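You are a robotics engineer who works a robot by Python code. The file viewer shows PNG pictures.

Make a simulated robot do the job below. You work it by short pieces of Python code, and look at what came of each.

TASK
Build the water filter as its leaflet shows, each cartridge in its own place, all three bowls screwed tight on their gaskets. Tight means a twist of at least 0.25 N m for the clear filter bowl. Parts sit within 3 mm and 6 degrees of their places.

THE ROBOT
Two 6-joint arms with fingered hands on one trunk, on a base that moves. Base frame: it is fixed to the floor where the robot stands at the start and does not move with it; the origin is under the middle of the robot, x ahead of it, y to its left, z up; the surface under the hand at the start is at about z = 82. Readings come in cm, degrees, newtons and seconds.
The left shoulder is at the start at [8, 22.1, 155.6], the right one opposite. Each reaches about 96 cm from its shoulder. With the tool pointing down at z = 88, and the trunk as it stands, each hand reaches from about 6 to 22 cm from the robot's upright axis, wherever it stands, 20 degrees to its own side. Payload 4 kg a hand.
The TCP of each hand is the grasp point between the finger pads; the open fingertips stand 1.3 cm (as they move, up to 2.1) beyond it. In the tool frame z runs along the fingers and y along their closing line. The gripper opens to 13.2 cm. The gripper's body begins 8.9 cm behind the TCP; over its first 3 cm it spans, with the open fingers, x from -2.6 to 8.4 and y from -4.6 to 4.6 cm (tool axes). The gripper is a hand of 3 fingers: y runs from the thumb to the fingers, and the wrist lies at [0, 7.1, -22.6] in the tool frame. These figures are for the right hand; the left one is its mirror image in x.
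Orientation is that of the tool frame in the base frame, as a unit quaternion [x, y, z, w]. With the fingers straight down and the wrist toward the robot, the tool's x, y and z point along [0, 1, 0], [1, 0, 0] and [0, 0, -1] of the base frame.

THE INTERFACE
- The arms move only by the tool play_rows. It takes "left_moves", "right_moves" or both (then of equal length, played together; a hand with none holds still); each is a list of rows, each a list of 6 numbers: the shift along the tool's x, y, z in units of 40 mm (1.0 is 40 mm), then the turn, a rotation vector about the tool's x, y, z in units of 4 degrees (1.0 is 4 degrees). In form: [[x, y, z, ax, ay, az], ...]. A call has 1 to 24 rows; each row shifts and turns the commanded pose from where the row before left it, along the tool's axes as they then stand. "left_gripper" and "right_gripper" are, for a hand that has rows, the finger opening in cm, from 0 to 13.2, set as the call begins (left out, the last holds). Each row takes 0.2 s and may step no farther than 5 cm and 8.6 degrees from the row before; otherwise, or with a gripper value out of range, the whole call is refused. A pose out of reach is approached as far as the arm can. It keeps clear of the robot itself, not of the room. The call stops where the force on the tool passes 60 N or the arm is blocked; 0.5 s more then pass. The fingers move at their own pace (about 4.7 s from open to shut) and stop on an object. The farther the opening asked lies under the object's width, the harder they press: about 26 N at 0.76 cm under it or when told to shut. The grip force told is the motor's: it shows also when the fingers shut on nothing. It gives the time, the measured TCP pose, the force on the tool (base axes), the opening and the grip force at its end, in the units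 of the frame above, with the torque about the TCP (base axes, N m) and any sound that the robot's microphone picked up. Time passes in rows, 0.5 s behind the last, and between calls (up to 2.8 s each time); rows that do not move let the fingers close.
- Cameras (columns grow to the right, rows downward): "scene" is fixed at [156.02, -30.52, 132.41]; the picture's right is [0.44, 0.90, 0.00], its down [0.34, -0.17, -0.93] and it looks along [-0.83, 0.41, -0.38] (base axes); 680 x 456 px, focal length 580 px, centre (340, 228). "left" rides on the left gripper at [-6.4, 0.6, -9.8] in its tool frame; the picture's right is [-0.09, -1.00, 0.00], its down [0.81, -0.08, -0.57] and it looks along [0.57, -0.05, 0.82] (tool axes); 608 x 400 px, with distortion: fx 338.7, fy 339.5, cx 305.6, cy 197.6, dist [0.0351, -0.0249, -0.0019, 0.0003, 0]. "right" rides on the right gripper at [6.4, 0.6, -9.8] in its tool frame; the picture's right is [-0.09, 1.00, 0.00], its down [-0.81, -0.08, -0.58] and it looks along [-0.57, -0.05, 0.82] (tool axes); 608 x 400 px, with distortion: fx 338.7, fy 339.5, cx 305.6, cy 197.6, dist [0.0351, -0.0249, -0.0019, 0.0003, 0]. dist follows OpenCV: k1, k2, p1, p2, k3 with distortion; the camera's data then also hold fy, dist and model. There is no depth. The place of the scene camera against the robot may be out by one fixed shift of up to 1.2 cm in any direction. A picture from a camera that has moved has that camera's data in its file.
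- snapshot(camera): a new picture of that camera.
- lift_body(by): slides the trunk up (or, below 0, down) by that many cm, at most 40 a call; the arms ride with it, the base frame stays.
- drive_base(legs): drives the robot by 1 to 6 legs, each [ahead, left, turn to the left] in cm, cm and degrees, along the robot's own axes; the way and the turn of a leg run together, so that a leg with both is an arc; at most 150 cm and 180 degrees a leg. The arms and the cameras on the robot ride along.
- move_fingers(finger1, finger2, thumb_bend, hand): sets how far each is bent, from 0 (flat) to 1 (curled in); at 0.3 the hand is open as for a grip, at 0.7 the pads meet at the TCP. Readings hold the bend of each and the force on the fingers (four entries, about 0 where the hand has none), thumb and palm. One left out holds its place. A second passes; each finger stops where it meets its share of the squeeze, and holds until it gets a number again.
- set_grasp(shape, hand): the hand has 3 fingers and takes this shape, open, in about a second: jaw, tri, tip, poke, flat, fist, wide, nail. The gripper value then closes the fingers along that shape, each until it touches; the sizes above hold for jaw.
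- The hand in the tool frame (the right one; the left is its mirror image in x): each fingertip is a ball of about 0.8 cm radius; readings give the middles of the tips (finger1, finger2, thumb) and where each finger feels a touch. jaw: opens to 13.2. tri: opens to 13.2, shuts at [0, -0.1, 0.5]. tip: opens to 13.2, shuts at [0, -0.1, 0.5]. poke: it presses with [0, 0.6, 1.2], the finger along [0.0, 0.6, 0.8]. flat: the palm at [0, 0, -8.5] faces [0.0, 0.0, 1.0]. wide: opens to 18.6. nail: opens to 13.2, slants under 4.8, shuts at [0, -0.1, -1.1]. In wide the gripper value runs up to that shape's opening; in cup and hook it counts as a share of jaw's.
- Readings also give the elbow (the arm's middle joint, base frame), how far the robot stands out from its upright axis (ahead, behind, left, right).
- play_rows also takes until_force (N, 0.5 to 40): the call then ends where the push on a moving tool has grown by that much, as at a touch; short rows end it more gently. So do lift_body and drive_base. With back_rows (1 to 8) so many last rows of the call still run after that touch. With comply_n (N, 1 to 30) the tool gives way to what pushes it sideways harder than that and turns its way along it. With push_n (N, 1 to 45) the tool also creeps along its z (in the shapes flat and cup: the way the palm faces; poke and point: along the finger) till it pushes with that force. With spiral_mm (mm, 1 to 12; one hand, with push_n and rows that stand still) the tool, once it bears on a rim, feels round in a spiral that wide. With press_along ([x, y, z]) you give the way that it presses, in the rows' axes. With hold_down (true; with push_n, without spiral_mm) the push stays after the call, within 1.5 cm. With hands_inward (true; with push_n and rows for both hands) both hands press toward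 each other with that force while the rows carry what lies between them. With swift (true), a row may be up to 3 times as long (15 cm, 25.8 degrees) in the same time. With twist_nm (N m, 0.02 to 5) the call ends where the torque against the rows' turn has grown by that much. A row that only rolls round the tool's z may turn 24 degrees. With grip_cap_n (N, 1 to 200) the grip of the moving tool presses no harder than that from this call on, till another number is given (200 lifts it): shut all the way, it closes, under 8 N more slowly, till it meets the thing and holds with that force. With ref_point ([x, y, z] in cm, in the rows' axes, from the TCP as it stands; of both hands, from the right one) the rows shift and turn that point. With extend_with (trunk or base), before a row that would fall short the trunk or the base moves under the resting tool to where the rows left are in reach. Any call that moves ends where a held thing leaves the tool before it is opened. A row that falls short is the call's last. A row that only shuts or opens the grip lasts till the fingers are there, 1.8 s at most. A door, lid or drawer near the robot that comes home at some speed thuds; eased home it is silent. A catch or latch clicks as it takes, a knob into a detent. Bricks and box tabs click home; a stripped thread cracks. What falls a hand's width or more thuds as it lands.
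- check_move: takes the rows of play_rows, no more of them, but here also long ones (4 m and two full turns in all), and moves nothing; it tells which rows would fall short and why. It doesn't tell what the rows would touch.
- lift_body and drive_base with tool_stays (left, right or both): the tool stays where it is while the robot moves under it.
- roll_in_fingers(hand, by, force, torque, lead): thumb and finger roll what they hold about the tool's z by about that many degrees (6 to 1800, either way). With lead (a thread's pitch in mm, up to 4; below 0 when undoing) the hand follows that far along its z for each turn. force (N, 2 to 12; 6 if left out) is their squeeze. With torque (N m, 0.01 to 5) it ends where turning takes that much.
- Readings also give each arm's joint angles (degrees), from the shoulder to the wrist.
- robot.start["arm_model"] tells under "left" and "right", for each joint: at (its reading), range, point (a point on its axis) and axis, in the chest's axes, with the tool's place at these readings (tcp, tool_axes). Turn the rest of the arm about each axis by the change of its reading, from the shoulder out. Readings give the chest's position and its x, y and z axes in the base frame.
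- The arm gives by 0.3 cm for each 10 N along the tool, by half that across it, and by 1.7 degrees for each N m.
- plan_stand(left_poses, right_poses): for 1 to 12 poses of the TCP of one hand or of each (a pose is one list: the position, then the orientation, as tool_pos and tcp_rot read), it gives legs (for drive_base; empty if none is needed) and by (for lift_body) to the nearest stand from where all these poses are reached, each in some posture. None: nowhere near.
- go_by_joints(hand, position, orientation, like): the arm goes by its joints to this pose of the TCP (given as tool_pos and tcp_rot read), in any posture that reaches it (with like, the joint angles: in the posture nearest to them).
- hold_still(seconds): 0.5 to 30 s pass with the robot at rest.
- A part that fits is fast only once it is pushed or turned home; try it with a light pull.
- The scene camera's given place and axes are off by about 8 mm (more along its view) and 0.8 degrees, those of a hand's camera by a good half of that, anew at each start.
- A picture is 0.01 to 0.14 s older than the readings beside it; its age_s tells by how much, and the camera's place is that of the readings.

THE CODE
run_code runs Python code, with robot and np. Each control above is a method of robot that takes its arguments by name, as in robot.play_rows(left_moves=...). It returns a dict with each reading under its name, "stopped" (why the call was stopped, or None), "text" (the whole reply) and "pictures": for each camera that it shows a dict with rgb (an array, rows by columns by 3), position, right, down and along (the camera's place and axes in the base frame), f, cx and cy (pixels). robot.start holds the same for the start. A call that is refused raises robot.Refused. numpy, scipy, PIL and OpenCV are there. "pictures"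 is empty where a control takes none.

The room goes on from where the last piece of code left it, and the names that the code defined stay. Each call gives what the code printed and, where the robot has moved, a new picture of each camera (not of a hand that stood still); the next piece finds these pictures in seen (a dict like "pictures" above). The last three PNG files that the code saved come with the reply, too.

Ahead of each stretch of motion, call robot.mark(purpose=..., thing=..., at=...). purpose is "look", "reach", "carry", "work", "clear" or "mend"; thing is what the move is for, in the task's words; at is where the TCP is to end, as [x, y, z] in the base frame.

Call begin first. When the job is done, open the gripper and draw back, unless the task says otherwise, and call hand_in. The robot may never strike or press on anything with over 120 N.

Request:
begin()

```text
The code runs in /workdir/runs/start0.
t: 0.0
left_tool_pos: [29.28, 58.93, 94.04]
left_tcp_rot: [0.707, 0.707, -0.001, 0.0]
left_ft_force: [0.8, -1.2, -0.1]
left_torque: [0.03, -0.02, -0.01]
left_opening: 13.19
left_grip_force: 0.1
left_shape: jaw
left_bend: [0.3, 0.3, 0.3]
left_finger forces: [0.0, 0.0, 0.0, 0.0, 0.1, 0.0]
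left_fingertips: [[-1.26, 7.31, 0.55], [1.16, 7.41, 0.53], [0.0, -7.52, 0.42]]
left_joint angles: [52.9, 12.7, 0.0, 78.6, -34.0, -113.9, -60.6]
left_elbow: [15.12, 31.88, 119.83]
right_tool_pos: [56.88, -39.75, 94.26]
right_tcp_rot: [0.707, 0.707, 0.0, 0.0]
right_ft_force: [0.0, -0.4, -0.8]
right_torque: [0.0, 0.0, 0.01]
right_opening: 13.17
right_grip_force: 0.0
right_shape: jaw
right_bend: [0.3, 0.3, 0.3]
right_finger forces: [0.1, 0.1, 0.1, 0.0, 0.0, 0.1]
right_fingertips: [[1.2, 7.42, 0.51], [-1.2, 7.29, 0.5], [0.04, -7.47, 0.41]]
right_joint angles: [17.7, 37.5, 0.0, 40.0, -12.5, -115.5, -19.2]
right_elbow: [32.64, -29.97, 128.18]
trunk travel left (down, up): [-80.8, 3.2]
robot x, y, heading: [-0.32, -0.16, -0.1]
stands out: [70.2, 29.0, 64.4, 44.8]
chest position: [0.54, 0.09, 155.49]
chest axes: [[1.0, 0.0, -0.0025], [0.0, 1.0, -0.0004], [0.0025, 0.0004, 1.0]]
at 0 s; pictures: scene, right, left
```

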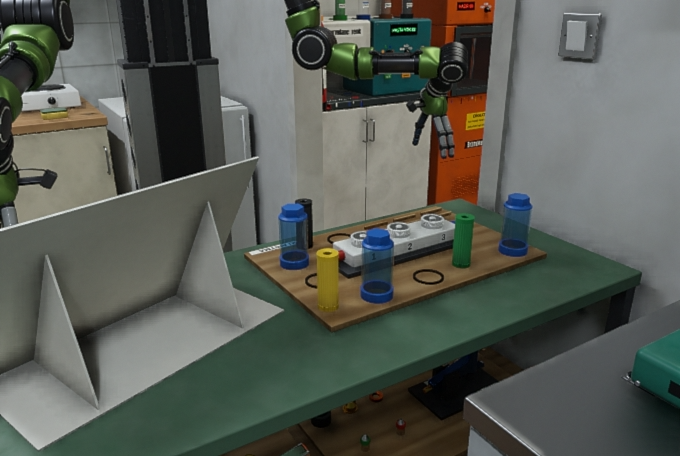

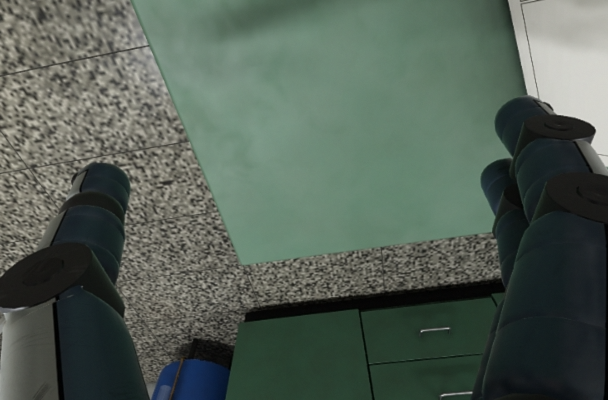

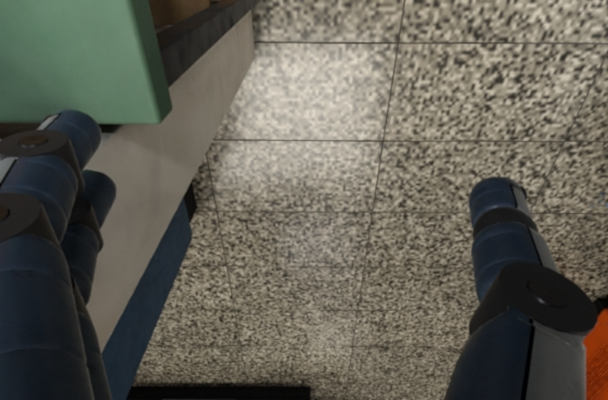

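```python
from PIL import Image
import cv2, json
s=robot.start
for k,v in s.items():
    if k not in('pictures','text'): print(k,v)
for k,p in s['pictures'].items():
    print(k,{a:b for a,b in p.items() if a!='rgb'})
im=s['pictures']['scene']['rgb']
Image.fromarray(im[170:345,230:570]).resize((1700,875),Image.BICUBIC).save('s.png')
print([m for m in dir(robot) if not m.startswith('_')])
```

```text
stopped None
t 0.0
left_tool_pos [29.28, 58.93, 94.04]
left_tcp_rot [0.707, 0.707, -0.001, 0.0]
left_ft_force [0.8, -1.2, -0.1]
left_torque [0.03, -0.02, -0.01]
left_opening 13.19
left_grip_force 0.1
left_shape jaw
left_bend [0.3, 0.3, 0.3]
left_finger forces [0.0, 0.0, 0.0, 0.0, 0.1, 0.0]
left_fingertips [[-1.26, 7.31, 0.55], [1.16, 7.41, 0.53], [0.0, -7.52, 0.42]]
left_joint angles [52.9, 12.7, 0.0, 78.6, -34.0, -113.9, -60.6]
left_elbow [15.12, 31.88, 119.83]
right_tool_pos [56.88, -39.75, 94.26]
right_tcp_rot [0.707, 0.707, 0.0, 0.0]
right_ft_force [0.0, -0.4, -0.8]
right_torque [0.0, 0.0, 0.01]
right_opening 13.17
right_grip_force 0.0
right_shape jaw
right_bend [0.3, 0.3, 0.3]
right_finger forces [0.1, 0.1, 0.1, 0.0, 0.0, 0.1]
right_fingertips [[1.2, 7.42, 0.51], [-1.2, 7.29, 0.5], [0.04, -7.47, 0.41]]
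right_joint angles [17.7, 37.5, 0.0, 40.0, -12.5, -115.5, -19.2]
right_elbow [32.64, -29.97, 128.18]
trunk travel left (down, up) [-80.8, 3.2]
robot x, y, heading [-0.32, -0.16, -0.1]
stands out [70.2, 29.0, 64.4, 44.8]
chest position [0.54, 0.09, 155.49]
chest axes [[1.0, 0.0, -0.0025], [0.0, 1.0, -0.0004], [0.0025, 0.0004, 1.0]]
arm_model {'left': {'at': [52.87, 12.73, 0.0, 78.58, -34.02, -113.88, -60.64], 'range': [[-107.0, 107.0], [-66.0, 124.0], [0.0, 0.0], [2.0, 147.0], [-164.0, 164.0], [-115.0, 115.0], [-172.0, 172.0]], 'point': [[7.59, 22.02, 10.4], [7.61, 22.02, 0.04], [9.14, 24.01, -10.93], [14.92, 31.58, -35.68], [21.59, 40.37, -39.2], [35.63, 58.91, -38.63], [31.15, 58.91, -44.01]], 'axis': [[-0.0025, -0.0004, 1.0], [0.7972, -0.6037, 0.0018], [0.0, 0.0, 0.0], [0.7972, -0.6037, 0.0018], [-0.6034, -0.797, -0.0247], [0.6699, -0.4899, -0.5578], [0.6398, -0.0003, 0.7686]], 'slides': [False, False, False, False, False, False, False], 'tcp': [28.64, 58.92, -61.22], 'tool_axes': [[-0.0001, 1.0, 0.0005], [1.0, 0.0001, 0.0039], [0.0039, 0.0005, -1.0]]}, 'right': {'at': [17.74, 37.5, 0.0, 40.03, -12.51, -115.55, -19.25], 'range': [[-107.0, 107.0], [-66.0, 124.0], [0.0, 0.0], [2.0, 147.0], [-164.0, 164.0], [-115.0, 115.0], [-172.0, 172.0]], 'point': [[7.59, -22.14, 10.39], [7.61, -22.14, 0.02], [14.16, -24.22, -8.89], [32.29, -30.0, -27.36], [41.7, -33.01, -33.4], [63.35, -39.92, -38.37], [58.87, -39.92, -43.75]], 'axis': [[0.0025, 0.0004, -1.0], [-0.3046, -0.9525, -0.0011], [0.0, 0.0, 0.0], [-0.3046, -0.9525, -0.0011], [0.9305, -0.2974, -0.2137], [-0.2534, -0.9442, 0.2106], [-0.6398, 0.0003, -0.7685]], 'slides': [False, False, False, False, False, False, False], 'tcp': [56.36, -39.91, -60.96], 'tool_axes': [[0.0, 1.0, 0.0003], [1.0, 0.0, 0.0039], [0.0039, 0.0003, -1.0]]}}
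scene {'position': array([156.02, -30.52, 132.41]), 'right': array([0.4417, 0.8972, 0.    ]), 'down': array([ 0.3369, -0.1659, -0.9268]), 'along': array([-0.8315,  0.4094, -0.3756]), 'f': 580.3, 'cx': 340.0, 'cy': 228.0, 'age_s': 0.035}
right {'position': array([ 57.39, -33.53, 104.1 ]), 'right': array([ 9.957e-01, -9.280e-02,  4.000e-04]), 'down': array([-0.0761, -0.8136,  0.5764]), 'along': array([-0.0532, -0.574 , -0.8172]), 'f': 338.7, 'cx': 305.6, 'cy': 197.6, 'fy': 339.5, 'dist': array([ 0.0351, -0.0249, -0.0019,  0.0003,  0.    ]), 'model': 'radial', 'age_s': 0.028}
left {'position': array([ 29.7 ,  52.54, 104.  ]), 'right': array([-0.9957, -0.0928,  0.0012]), 'down': array([-0.0752,  0.8143,  0.5756]), 'along': array([-0.0544,  0.573 , -0.8178]), 'f': 338.7, 'cx': 305.6, 'cy': 197.6, 'fy': 339.5, 'dist': array([ 0.0351, -0.0249, -0.0019,  0.0003,  0.    ]), 'model': 'radial', 'age_s': 0.03}
['Refused', 'start']
at 0 s; pictures: s.png
```

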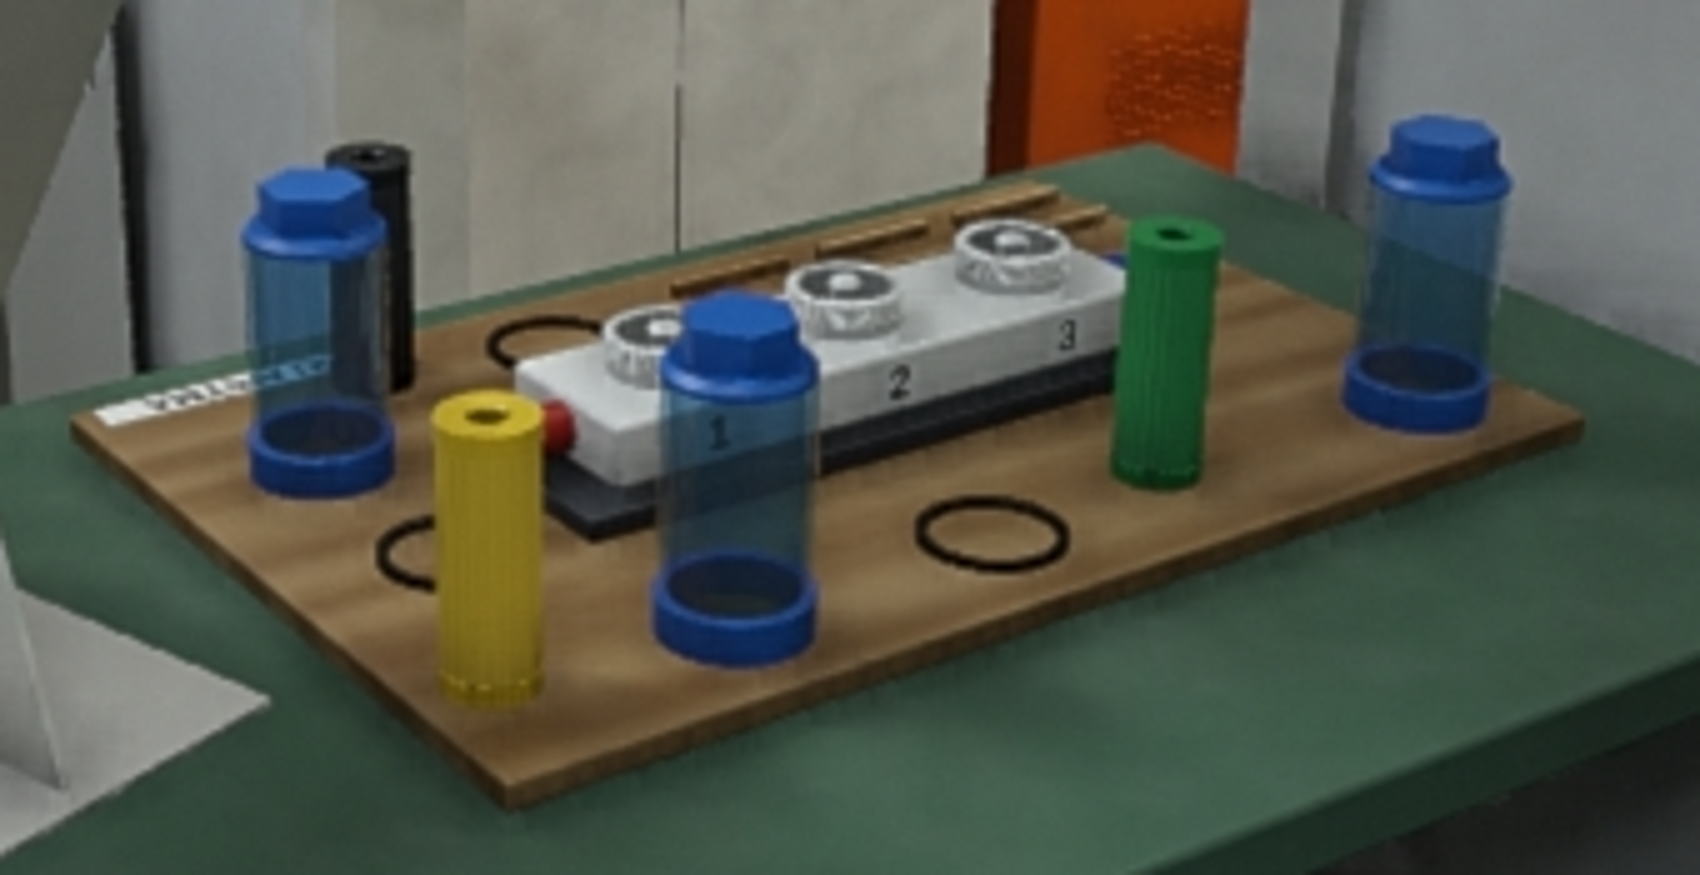

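```python
from scipy.spatial.transform import Rotation as Rot
np.set_printoptions(precision=2,suppress=True,linewidth=160)
def ray(p,u,v):
    if 'dist' in p:
        K=np.array([[p['f'],0,p['cx']],[0,p['fy'],p['cy']],[0,0,1]])
        x,y=cv2.undistortPoints(np.array([[[u,v]]],float),K,np.array(p['dist'],float))[0,0]
    else:
        x,y=(u-p['cx'])/p['f'],(v-p['cy'])/p['f']
    d=x*np.array(p['right'])+y*np.array(p['down'])+np.array(p['along'])
    return np.array(p['position'],float),d/np.linalg.norm(d)
def hit(p,u,v,z):
    o,d=ray(p,u,v); return o+d*(z-o[2])/d[2]
def proj(p,X):
    X=np.atleast_2d(np.array(X,float))-p['position']
    c=np.stack([X@p['right'],X@p['down'],X@p['along']],1)
    K=np.array([[p['f'],0,p['cx']],[0,p.get('fy',p['f']),p['cy']],[0,0,1]])
    uv,_=cv2.projectPoints(c,np.zeros(3),np.zeros(3),K,np.array(p.get('dist',np.zeros(5)),float))
    return uv[:,0]
S0=s['pictures']['scene']
def z5(u,v): return 230+(u+.5)/5-.5,170+(v+.5)/5-.5
for n,(u,v) in dict(c1=(72,420),c2=(510,795),c3=(1583,413),c4=(1040,185),bowlA=(322,468),bowlB=(735,630),bowlC=(1415,405),yel=(490,690),grn=(1157,473),blk=(378,380),g1=(992,533),g2=(452,552),g3=(555,343)).items():
    print(n,hit(S0,*z5(u,v),83.2))
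for n,(u,v) in dict(n1=(662,330),n2=(845,283),n3=(1012,242)).items():
    print(n,hit(S0,*z5(u,v),89))
for n,(u,v) in dict(a=(284,310),b=(40,449),c=(243,328),d=(98,408),e=(176,296),t1=(641,272),t2=(460,199)).items():
    print(n,hit(S0,u,v,82.2))
for z in (100,105,110): print(hit(S0,258,157,z),hit(S0,0,229,z))
R0=s['pictures']['right']
for uv in [(241,264),(135,0),(490,233),(509,0),(527,95)]: print(hit(R0,*uv,82))
Image.fromarray(S0['rgb']).resize((1700,1140),Image.BICUBIC).save('s.png')
```

```text
c1 [50.9  -0.55 83.2 ]
c2 [84.49  3.22 83.2 ]
c3 [77.56 55.16 83.2 ]
c4 [45.09 51.12 83.2 ]
bowlA [59.6   6.88 83.2 ]
bowlB [78.23 14.93 83.2 ]
bowlC [73.9  49.54 83.2 ]
yel [78.23  5.45 83.2 ]
grn [74.45 36.03 83.2 ]
blk [52.68 12.21 83.2 ]
g1 [75.94 27.29 83.2 ]
g2 [68.41  8.49 83.2 ]
g3 [52.41 20.64 83.2 ]
n1 [65.3  18.88 89.  ]
n2 [64.25 27.77 89.  ]
n3 [63.4  36.41 89.  ]
a [74.1  -0.85 82.2 ]
b [ 91.82 -38.63  82.2 ]
c [76.55 -8.87 82.2 ]
d [ 87.02 -31.75  82.2 ]
e [ 60.95 -16.38  82.2 ]
t1 [91.06 66.57 82.2 ]
t2 [40.59 61.46 82.2 ]
[ 40.43   6.92 100.  ] [ 62.39 -40.54 100.  ]
[ 58.26   1.15 105.  ] [ 76.83 -38.99 105.  ]
[ 76.1   -4.63 110.  ] [ 91.28 -37.44 110.  ]
[ 49.31 -55.96  82.  ]
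[ 47.68 -34.72  82.  ]
[ 71.3  -54.22  82.  ]
[ 68.55 -36.68  82.  ]
[ 71.07 -42.29  82.  ]
at 0 s; pictures: s.png
```

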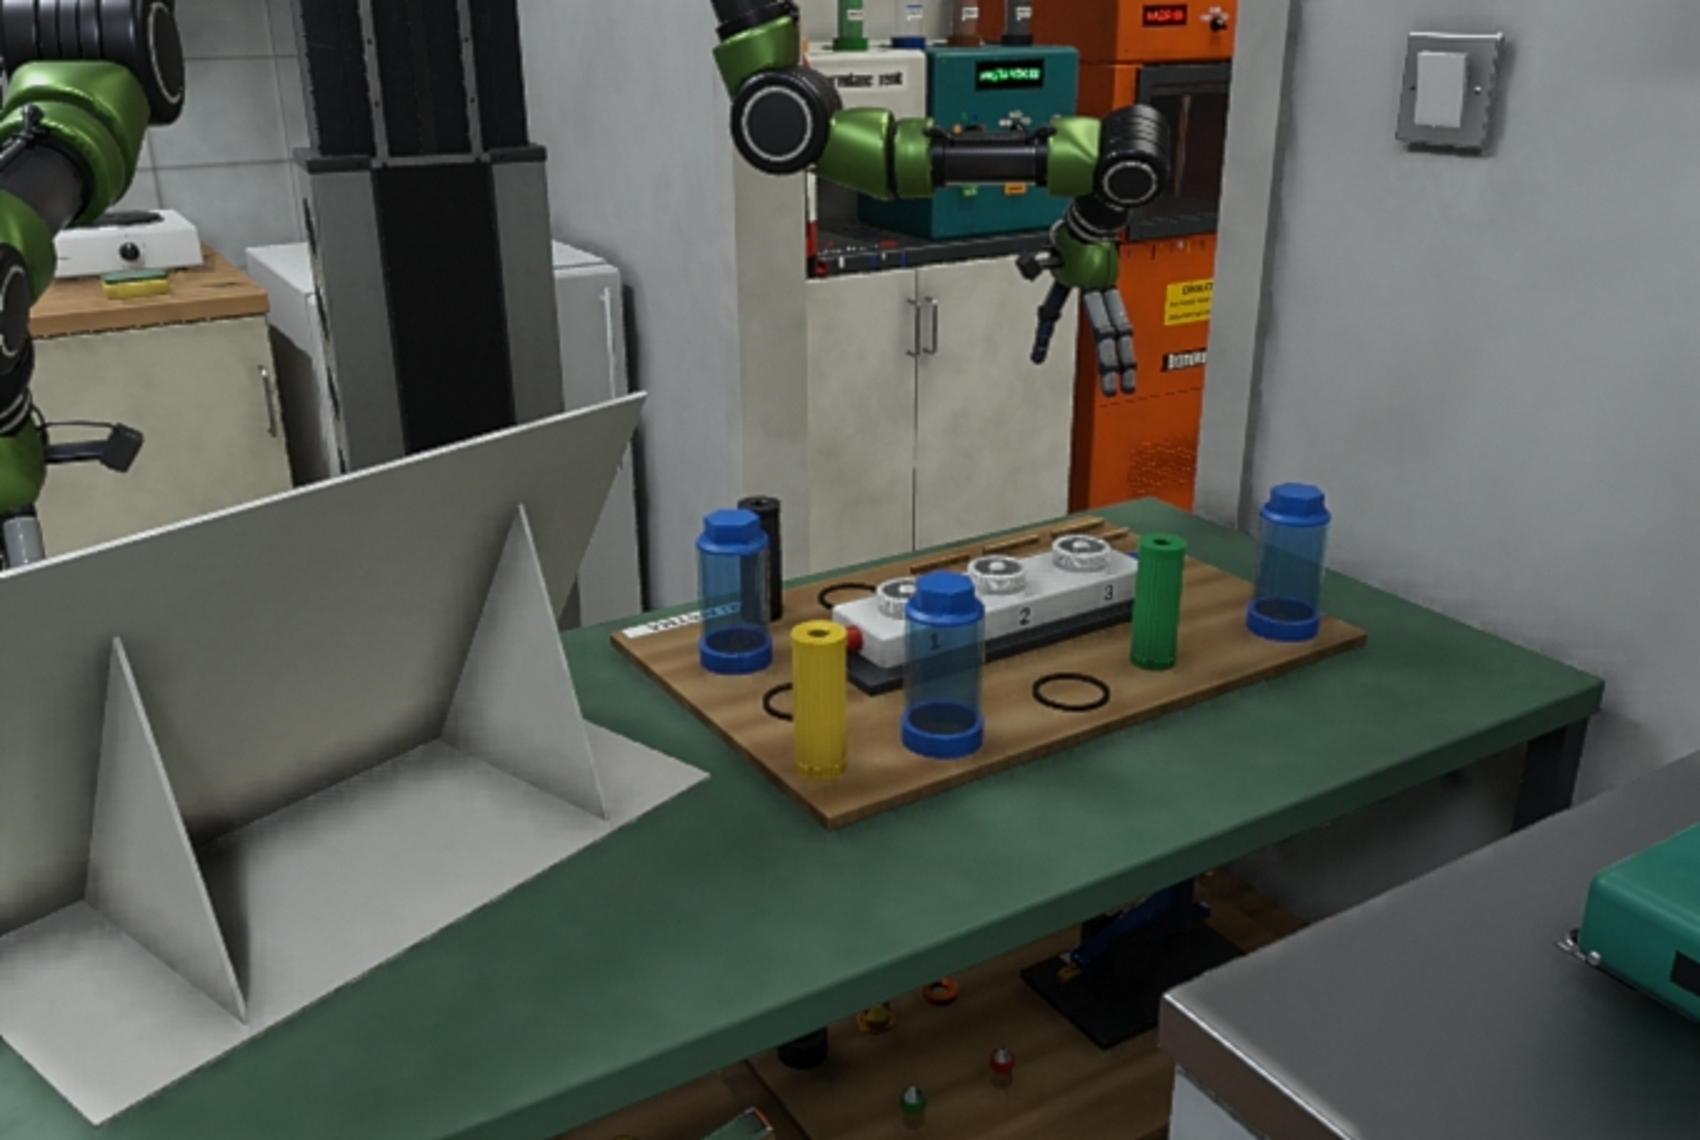

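```python
from scipy.optimize import least_squares
AM=s['arm_model']
last=dict(s)
def fk(h,q,full=False):
    m=AM[h]; R=np.eye(3); t=np.zeros(3); pts=[]
    for i in range(7):
        p=np.array(m['point'][i]); pts.append(R@p+t)
        a=np.array(m['axis'][i],float)
        if np.linalg.norm(a)<.5: continue
        Ri=Rot.from_rotvec(a/np.linalg.norm(a)*np.radians(q[i]-m['at'][i])).as_matrix()
        t=R@(p-Ri@p)+t; R=R@Ri
    P=R@np.array(m['tcp'])+t; Rt=R@np.array(m['tool_axes']).T
    return (P,Rt,pts) if full else (P,Rt)
def chest(r=None):
    r=r or last
    return np.array(r['chest position'],float),np.array(r['chest axes'],float).T
IDX=[0,1,3,4,5,6]
def ik(h,P,R,q0,ch=None,lim=True):
    c,C=ch or chest()
    Pc=C.T@(np.array(P)-c); Rc=C.T@R
    rg=np.array(AM[h]['range'])[IDX]
    def f(x):
        q=np.zeros(7); q[IDX]=x
        p,r=fk(h,q)
        return np.r_[p-Pc,30*Rot.from_matrix(r@Rc.T).as_rotvec()]
    x0=np.clip(np.array(q0,float)[IDX],rg[:,0]+.01,rg[:,1]-.01)
    o=least_squares(f,x0,bounds=(rg[:,0],rg[:,1]) if lim else (-np.inf,np.inf),max_nfev=60)
    q=np.zeros(7); q[IDX]=o.x
    return q,np.linalg.norm(o.fun)
def pose(h,r=None):
    r=r or last
    return np.array(r[h+'_tool_pos'],float),Rot.from_quat(r[h+'_tcp_rot']).as_matrix()
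CAM={}
for h in('left','right'):
    P,R=pose(h); p=s['pictures'][h]
    CAM[h]=(R.T@(p['position']-P),R.T@np.stack([p['right'],p['down'],p['along']],1))
    print(CAM[h])
def tool_from_cam(h,pos,along,right):
    a=np.array(along,float);a/=np.linalg.norm(a); r=np.array(right,float); r-=a*(r@a); r/=np.linalg.norm(r)
    Rc=np.stack([r,np.cross(a,r),a],1); R=Rot.from_matrix(Rc@CAM[h][1].T).as_matrix()
    return np.array(pos)-R@CAM[h][0],R
ctr=np.array([71,-24,95.]); 
P0,R0_=pose('right')
for el in (25,35):
  al=np.array([.906*np.cos(np.radians(el)),.424*np.cos(np.radians(el)),-np.sin(np.radians(el))])
  for roll in (0,-45,-90,-135,-160,180):
    r=Rot.from_rotvec(al*np.radians(roll)).apply([.424,-.906,0])
    P,R=tool_from_cam('right',ctr-31*al,al,r)
    q,e=ik('right',P,R,s['right_joint angles'])
    print(el,roll,P,R[:,2],R[:,1],round(np.degrees(Rot.from_matrix(R@R0_.T).magnitude())),q,round(e,2))
```

```text
(array([-6.4 ,  0.41, -9.95]), array([[-0.09,  0.81,  0.57],
       [-1.  , -0.08, -0.05],
       [ 0.  , -0.58,  0.82]]))
(array([ 6.22,  0.51, -9.84]), array([[-0.09, -0.81, -0.57],
       [ 1.  , -0.08, -0.05],
       [-0.  , -0.58,  0.82]]))
25 0 [ 55.35 -31.4  103.7 ] [0.89 0.42 0.18] [ 0.41 -0.91  0.09] 112 [  40.04   10.27    0.     52.66   87.07 -105.44  -37.51] 0.0
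25 -45 [ 55.12 -31.04 103.59] [0.65 0.76 0.02] [ 0.52 -0.47  0.71] 91 [  39.3    16.67    0.     58.17   55.83 -107.61  -65.79] 0.0
25 -90 [ 54.88 -30.91 103.24] [ 0.43  0.84 -0.35] [0.3  0.23 0.92] 86 [  33.62   14.14    0.     78.04   29.58 -101.41  -87.23] 0.0
25 -135 [ 54.77 -31.1  102.86] [ 0.34  0.61 -0.72] [-0.12  0.78  0.61] 98 [  24.38    6.04    0.     98.14    6.11  -85.34 -106.27] 0.0
25 -160 [ 54.79 -31.3  102.72] [ 0.38  0.39 -0.84] [-0.35  0.9   0.27] 111 [  18.33   -0.4     0.    105.91   -6.06  -70.26 -114.86] 0.0
25 180 [ 54.85 -31.48 102.67] [ 0.45  0.21 -0.87] [-0.49  0.87 -0.05] 123 [  13.68   -6.02    0.    109.2   -16.2   -55.02 -119.55] 0.0
35 0 [ 56.95 -30.65 106.58] [0.91 0.42 0.  ] [ 0.42 -0.9   0.09] 104 [  38.05    5.47    0.     71.51   83.79 -101.91  -18.25] 0.0
35 -45 [ 56.71 -30.29 106.48] [ 0.64  0.75 -0.13] [ 0.63 -0.42  0.65] 82 [  36.25   15.83    0.     69.88   53.13 -112.92  -49.64] 0.0
35 -90 [ 56.42 -30.19 106.16] [ 0.36  0.81 -0.47] [0.45 0.29 0.85] 78 [  29.27   18.05    0.     81.11   23.34 -111.03  -78.2 ] 0.0
35 -135 [ 56.25 -30.4  105.81] [ 0.22  0.55 -0.8 ] [-0.02  0.83  0.56] 93 [  19.25   12.85    0.     97.13   -2.33  -97.86 -103.1 ] 0.0
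35 -160 [ 56.25 -30.62 105.68] [ 0.24  0.33 -0.91] [-0.31  0.92  0.25] 108 [  13.23    7.16    0.    104.8   -13.99  -84.53 -114.61] 0.0
35 180 [ 56.3  -30.81 105.64] [ 0.31  0.14 -0.94] [-0.5   0.87 -0.03] 121 [   8.86    1.54    0.    109.13  -22.11  -70.63 -122.21] 0.0
at 0 s; pictures: none, as the robot has not moved
```

```python
def Rdown(psi):
    a=np.radians(psi); return np.array([[-np.sin(a),np.cos(a),0],[np.cos(a),np.sin(a),0],[0,0,-1]]).T
def ranges(h,P,ch,step=15):
    out=''
    q=np.array(s[h+'_joint angles'])
    for psi in range(-180,180,step):
        best=None
        for q7 in (0,120,-120):
            q0=np.array([0,20,0,60,0,-70,q7]); q,e=ik(h,P,Rdown(psi),q0,ch)
            if e<.05: best=q;break
        out+='#' if best is not None else '.'
    return out
import time;t=time.time()
for dz,dx in ((0,0),(-15,0),(-25,0),(-10,10)):
    ch=(np.array([.54+dx,.09,155.49+dz]),np.eye(3))
    print(dz,dx)
    for n,P in dict(n1=(65.3,18.9,87),n1top=(65.3,18.9,99),n3=(63.4,36.4,87),g1=(76,27.3,84),g3=(52.4,20.6,84),bC=(74,49.5,95),hi=(64,28,114)).items():
        print('  %6s'%n,ranges('left',P,ch,30),ranges('right',P,ch,30))
    print(time.time()-t)
```

```text
0 0
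      n1 .##.......## ............
   n1top .#####.##### .#..........
      n3 ###.......## ............
      g1 ............ ............
      g3 .########### ............
      bC ............ ............
      hi .###......## .##.........
8.708693981170654
-15 0
      n1 .####...#### ###.........
   n1top .###.....### #.##.......#
      n3 #####....### ............
      g1 .#.........# ............
      g3 .###.....### #####.....##
      bC ###........# ............
      hi .##.......## ####........
16.46927762031555
-25 0
      n1 .###.....### #.##.......#
   n1top .##.......## #.###.....##
      n3 ####......## ............
      g1 .###......## ............
      g3 .##......### ######....##
      bC ####......## ............
      hi .#.......... ####........
23.759336233139038
-10 10
      n1 .###....#### #####......#
   n1top .##......### #######..###
      n3 #####....### ............
      g1 ####.....### ............
      g3 .###.....### #######..###
      bC #.####...### ............
      hi .##........# ######....##
30.159250497817993
at 0 s; pictures: none, as the robot has not moved
```

```python
from scipy.spatial.transform import Slerp
from scipy.interpolate import CubicSpline, PchipInterpolator
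def rows_from(P0,R0,poses):
    rows=[];P,R=P0,R0
    for Pn,Rn in poses:
        rows.append([float(x) for x in np.r_[R.T@(Pn-P)/4,np.degrees(Rot.from_matrix(R.T@Rn).as_rotvec())/4]]); P,R=Pn,Rn
    return rows
def ease(n,k=2):
    w=np.array([min(1,(i+1)/(k+1),(n-i)/(k+1)) for i in range(n)]); return np.cumsum(w)/w.sum()
def line(P0,R0,P1,R1,v=3.5,w=7.,k=2):
    P1=np.array(P1,float); d=np.linalg.norm(P1-P0); rv=Rot.from_matrix(R1@R0.T).as_rotvec(); a=np.degrees(np.linalg.norm(rv))
    n=1
    while True:
        e=ease(n,k); m=np.diff(np.r_[0,e]).max()
        if m*d<=v and m*a<=w: break
        n+=1
    return [(P0+(P1-P0)*t,Rot.from_rotvec(rv*t).as_matrix()@R0) for t in e]
def show(r,h):
    P,R=pose(h,r)
    print('t',r['t'],'stopped',r['stopped'],'|',P,'z',R[:,2].round(3),'psi %.1f'%np.degrees(np.arctan2(R[1,1],R[0,1])),'F',r[h+'_ft_force'],'T',r[h+'_torque'],'open',r[h+'_opening'],'grip',r[h+'_grip_force'],'ff',r[h+'_finger forces'],'q',r[h+'_joint angles'])
def play(h,poses=None,rows=None,grip=None,**kw):
    global last
    if rows is None: rows=rows_from(*pose(h),poses)
    a={h+'_moves':rows}
    if grip is not None: a[h+'_gripper']=grip
    r=robot.play_rows(**a,**kw); last={**last,**r}; show(r,h); return r
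def save(p,name,sc=2,box=None):
    im=p['rgb'] if isinstance(p,dict) else p
    if box: im=im[box[1]:box[3],box[0]:box[2]]
    Image.fromarray(np.ascontiguousarray(im).astype(np.uint8)).resize((int(im.shape[1]*sc),int(im.shape[0]*sc)),Image.BICUBIC).save(name)
el=28
al=np.array([.906*np.cos(np.radians(el)),.424*np.cos(np.radians(el)),-np.sin(np.radians(el))])
P,R=tool_from_cam('right',ctr-37*al,al,[.424,-.906,0])
ps=line(*pose('right'),P,R); rows=rows_from(*pose('right'),ps); print(P,len(rows))
c=robot.check_move(right_moves=rows); print(c['text'])
```

```text
[ 50.98 -33.44 107.41] 18
right hand would fall short: row 1, 2, 3, 4, 5, 6, 7, 8, 9, 10, 11, 12, 13, 14, 15 (row 1: joint 5 at its end (1 is at the shoulder); short by 0.3 cm and 1.0 degrees; another posture of the arm reaches the last pose; with extend_with the robot looks for a place from which the rows are in reach)
right fingertips at the last pose, as now bent (base frame): [[54.1, -40.0, 109.5], [54.5, -40.1, 107.1], [48.1, -26.6, 106.9]]
at 0 s; pictures: scene
```

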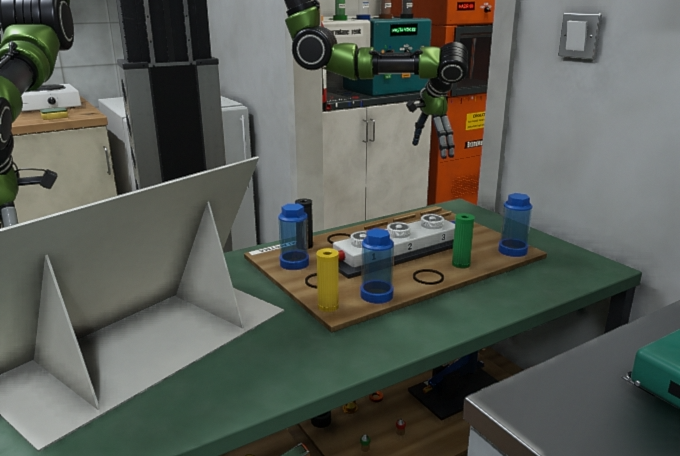

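```python
def fkb(h,q,ch=None):
    c,C=ch or chest(); p,r=fk(h,q); return c+C@p,Rot.from_matrix(C@r).as_matrix()
def jline(h,P1,R1,v=3.8,w=7.5,k=2,seed=None):
    q0=np.array(last[h+'_joint angles'],float); q1,e=ik(h,P1,R1,q0 if seed is None else seed); assert e<.1,(q1,e)
    P0,R0=pose(h); p,r=fkb(h,q0); dP=P0-p; dR=Rot.from_matrix(R0@r.T).as_rotvec()
    n=2
    while True:
        ps=[]
        for t in ease(n,k):
            p,r=fkb(h,q0+(q1-q0)*t); ps.append((p+dP*(1-t),Rot.from_rotvec(dR*(1-t)).as_matrix()@r))
        rows=np.array(rows_from(P0,R0,ps))
        if np.linalg.norm(rows[:,:3],axis=1).max()*4<=v and np.linalg.norm(rows[:,3:],axis=1).max()*4<=w: return ps
        n+=1
ps=jline('right',P,R)
for p,r in ps: print(p,r[:,2],p+r@[0,8,1])
rows=rows_from(*pose('right'),ps)
c=robot.check_move(right_moves=rows); print(c['text'])
```

```text
[ 56.6  -39.33  93.84] [ 0.01  0.03 -1.  ] [ 64.61 -39.43  92.92]
[ 56.08 -38.49  93.09] [ 0.04  0.1  -0.99] [ 64.1  -38.8   92.35]
[ 55.43 -37.2   92.25] [ 0.08  0.2  -0.98] [ 63.45 -37.86  91.77]
[ 54.93 -35.95  91.72] [ 0.14  0.29 -0.95] [ 62.92 -36.98  91.49]
[ 54.56 -34.75  91.5 ] [ 0.19  0.37 -0.91] [ 62.49 -36.19  91.51]
[ 54.3  -33.65  91.58] [ 0.26  0.44 -0.86] [ 62.14 -35.52  91.82]
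[ 54.13 -32.67  91.95] [ 0.33  0.51 -0.8 ] [ 61.84 -35.    92.4 ]
[ 54.03 -31.85  92.61] [ 0.4   0.56 -0.73] [ 61.56 -34.65  93.24]
[ 53.96 -31.21  93.52] [ 0.47  0.59 -0.65] [ 61.28 -34.49  94.32]
[ 53.91 -30.76  94.67] [ 0.55  0.62 -0.57] [ 60.97 -34.53  95.61]
[ 53.82 -30.52  96.05] [ 0.62  0.63 -0.48] [ 60.59 -34.78  97.08]
[ 53.68 -30.49  97.61] [ 0.68  0.62 -0.38] [ 60.1  -35.24  98.71]
[ 53.44 -30.68  99.35] [ 0.74  0.61 -0.28] [ 59.49 -35.9  100.48]
[ 53.09 -31.09 101.23] [ 0.8   0.58 -0.18] [ 58.71 -36.75 102.35]
[ 52.57 -31.69 103.22] [ 0.84  0.54 -0.08] [ 57.75 -37.78 104.29]
[ 51.88 -32.48 105.29] [0.87 0.48 0.02] [ 56.58 -38.96 106.28]
[ 51.3 -33.1 106.7] [0.89 0.44 0.09] [ 55.67 -39.82 107.61]
[ 50.98 -33.44 107.41] [0.9  0.42 0.13] [ 55.17 -40.27 108.28]
every row is in reach
right fingertips at the last pose, as now bent (base frame): [[54.1, -40.0, 109.5], [54.5, -40.1, 107.1], [48.1, -26.6, 106.9]]
at 0 s; pictures: scene
```

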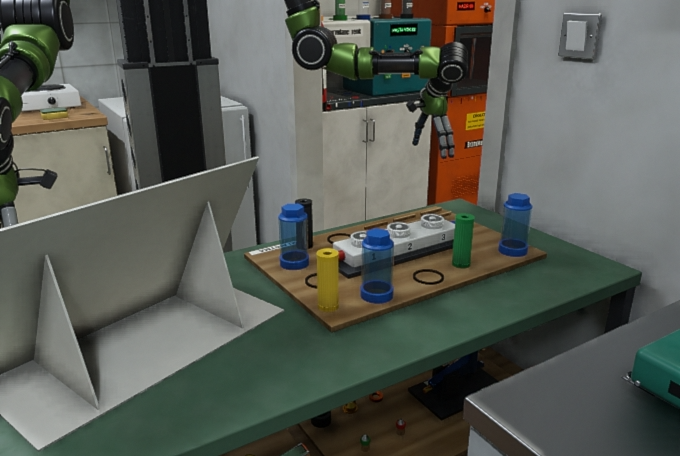

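```python
robot.mark(purpose='look',thing='leaflet',at=[float(x) for x in P])
r=play('right',rows=rows)
L0=robot.snapshot(camera='right')['pictures']['right']
save(L0,'l.png',3)
```

```text
t 4.8 stopped None | [ 50.77 -33.35 107.61] z [0.9  0.42 0.12] psi -65.7 F [0.2, 0.0, 0.2] T [-0.02, 0.0, -0.03] open 13.17 grip 0.0 ff [0.1, 0.1, 0.1, 0.1, 0.0, 0.0] q [47.2, 2.2, 0.0, 72.3, 86.1, -111.7, -24.5]
at 5 s; pictures: scene, right, l.png
```

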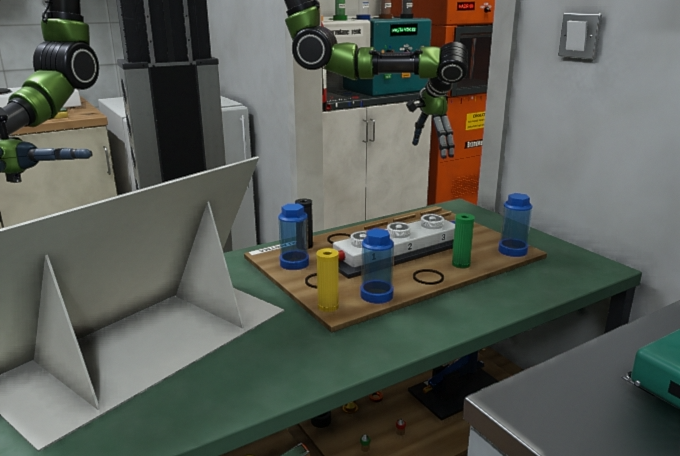

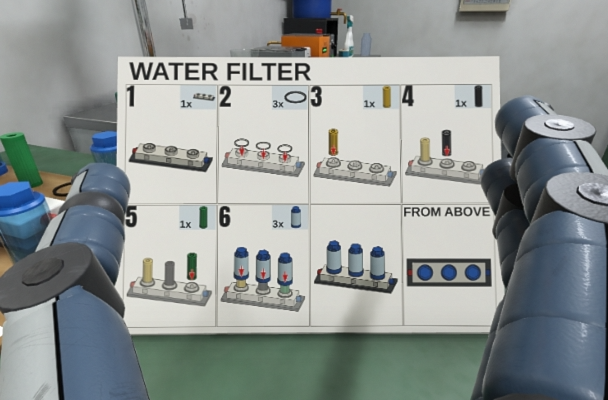

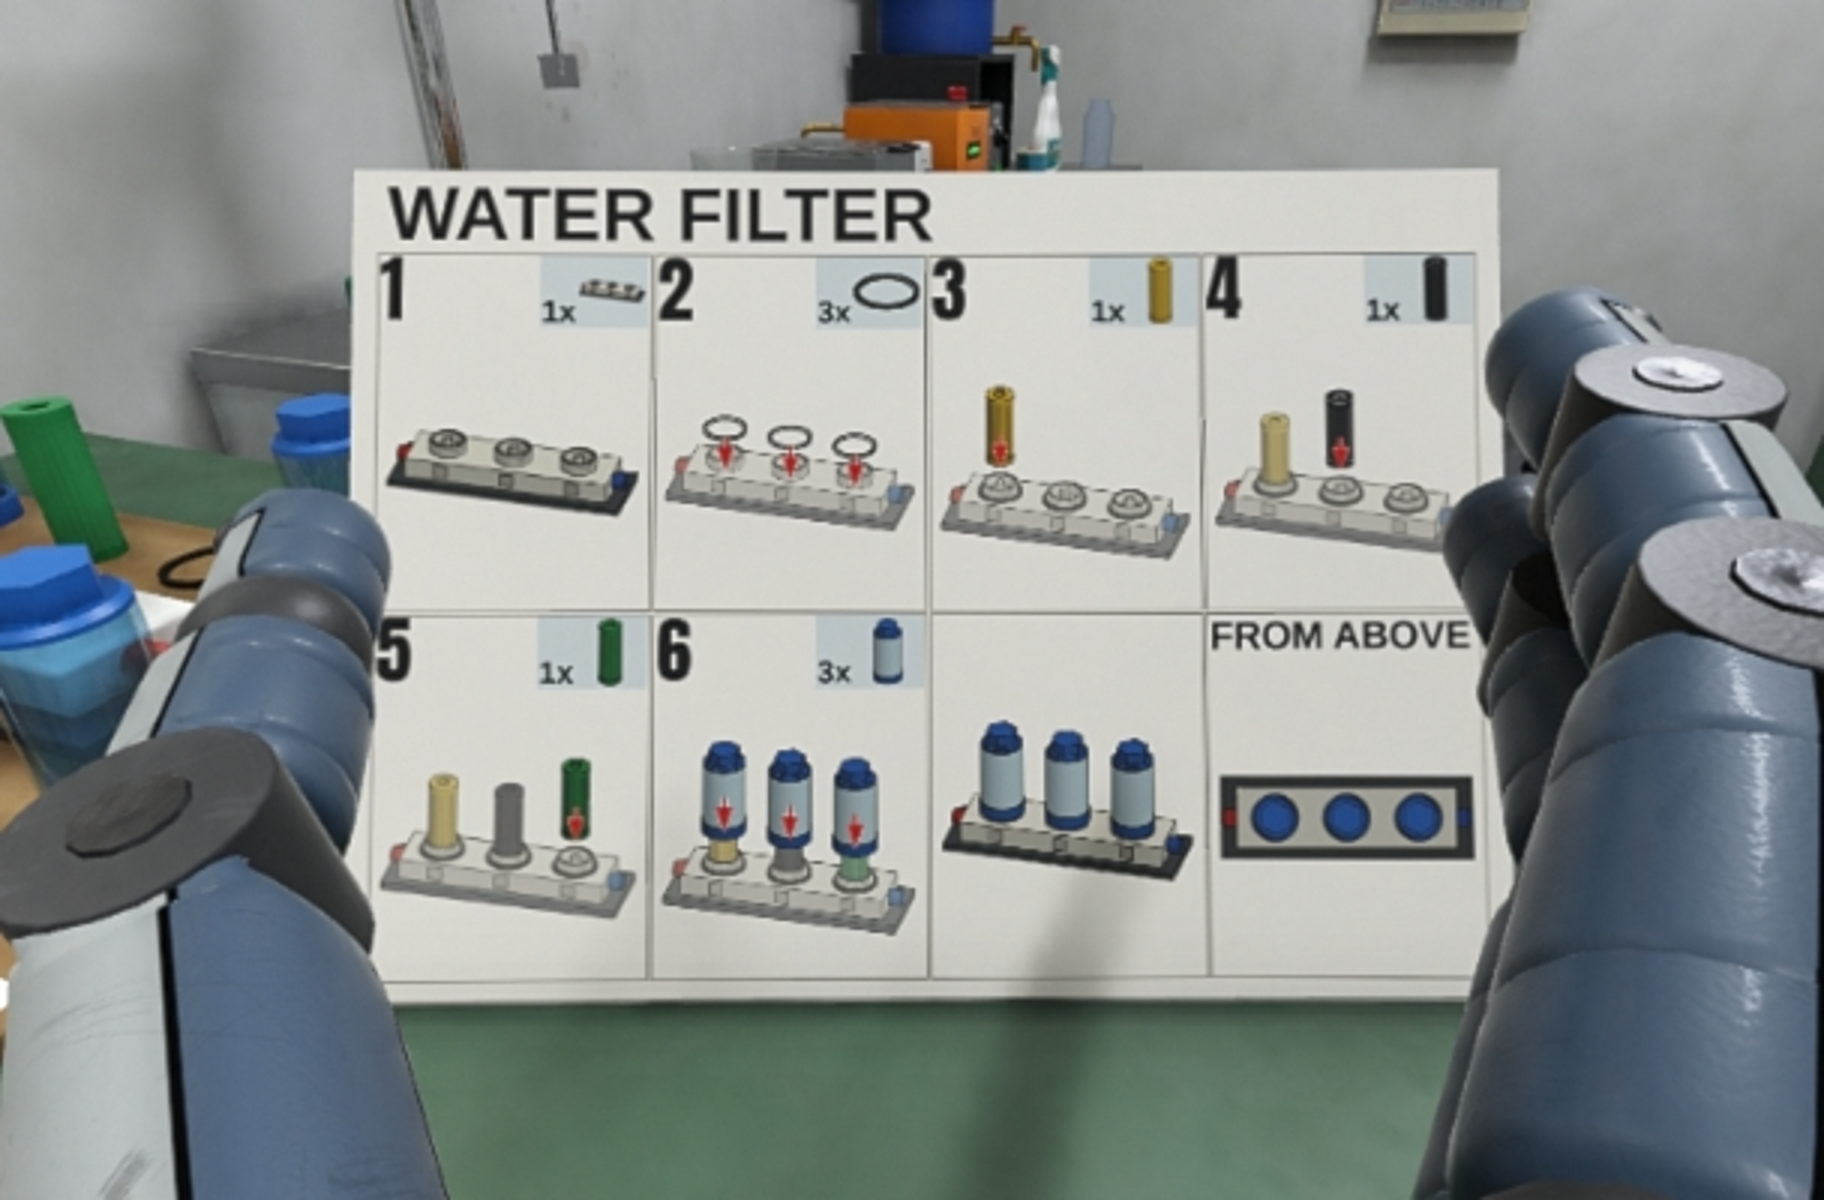

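```python
def snap(c,n=1):
    ps=[robot.snapshot(camera=c) for _ in range(n)]
    p=dict(ps[-1]['pictures'][c]); p['rgb']=np.mean([x['pictures'][c]['rgb'] for x in ps],0).round().astype(np.uint8)
    if c!='scene': p['tool']=pose(c)
    p['t']=ps[-1].get('t')
    return p
L0=snap('right',2); print(L0['t'])
save(L0,'l.png',6,(120,110,420,320))
S1=snap('scene',3); print(S1['t'])
save(S1,'s.png',9,(300,200,490,320))
def height(p,u,v,xy):
    o,d=ray(p,u,v); t=(np.array(xy)-o[:2])@d[:2]/(d[:2]@d[:2]); return o+t*d
for n,uv,xy,w in [('bowlB',(740,312),(78.23,14.93),(163,115,157)),('yel',(488,413),(78.23,5.45),(108,)),('grn',(1175,233),(74.45,36.03),(95,)),('bowlA',(313,184),(59.6,6.88),(146,110)),('g1',(992,533),(75.94,27.29),(155,135)),('n2',(845,283),(64.25,27.77),(115,))]:
    X=height(S0,*z5(*uv),xy); dep=(X-S0['position'])@S0['along']; print(n,X,np.array(w)/5*dep/580.3)
```

```text
None
None
bowlB [78.17 14.83 95.27] [5.46 3.85 5.26]
yel [78.24  5.47 93.46] [3.5]
grn [74.39 35.95 93.24] [3.6]
bowlA [59.61  6.9  95.06] [5.51 4.15]
g1 [75.94 27.29 83.2 ] [5.81 5.06]
n2 [64.25 27.77 89.  ] [4.62]
at 5 s; pictures: l.png, s.png
```

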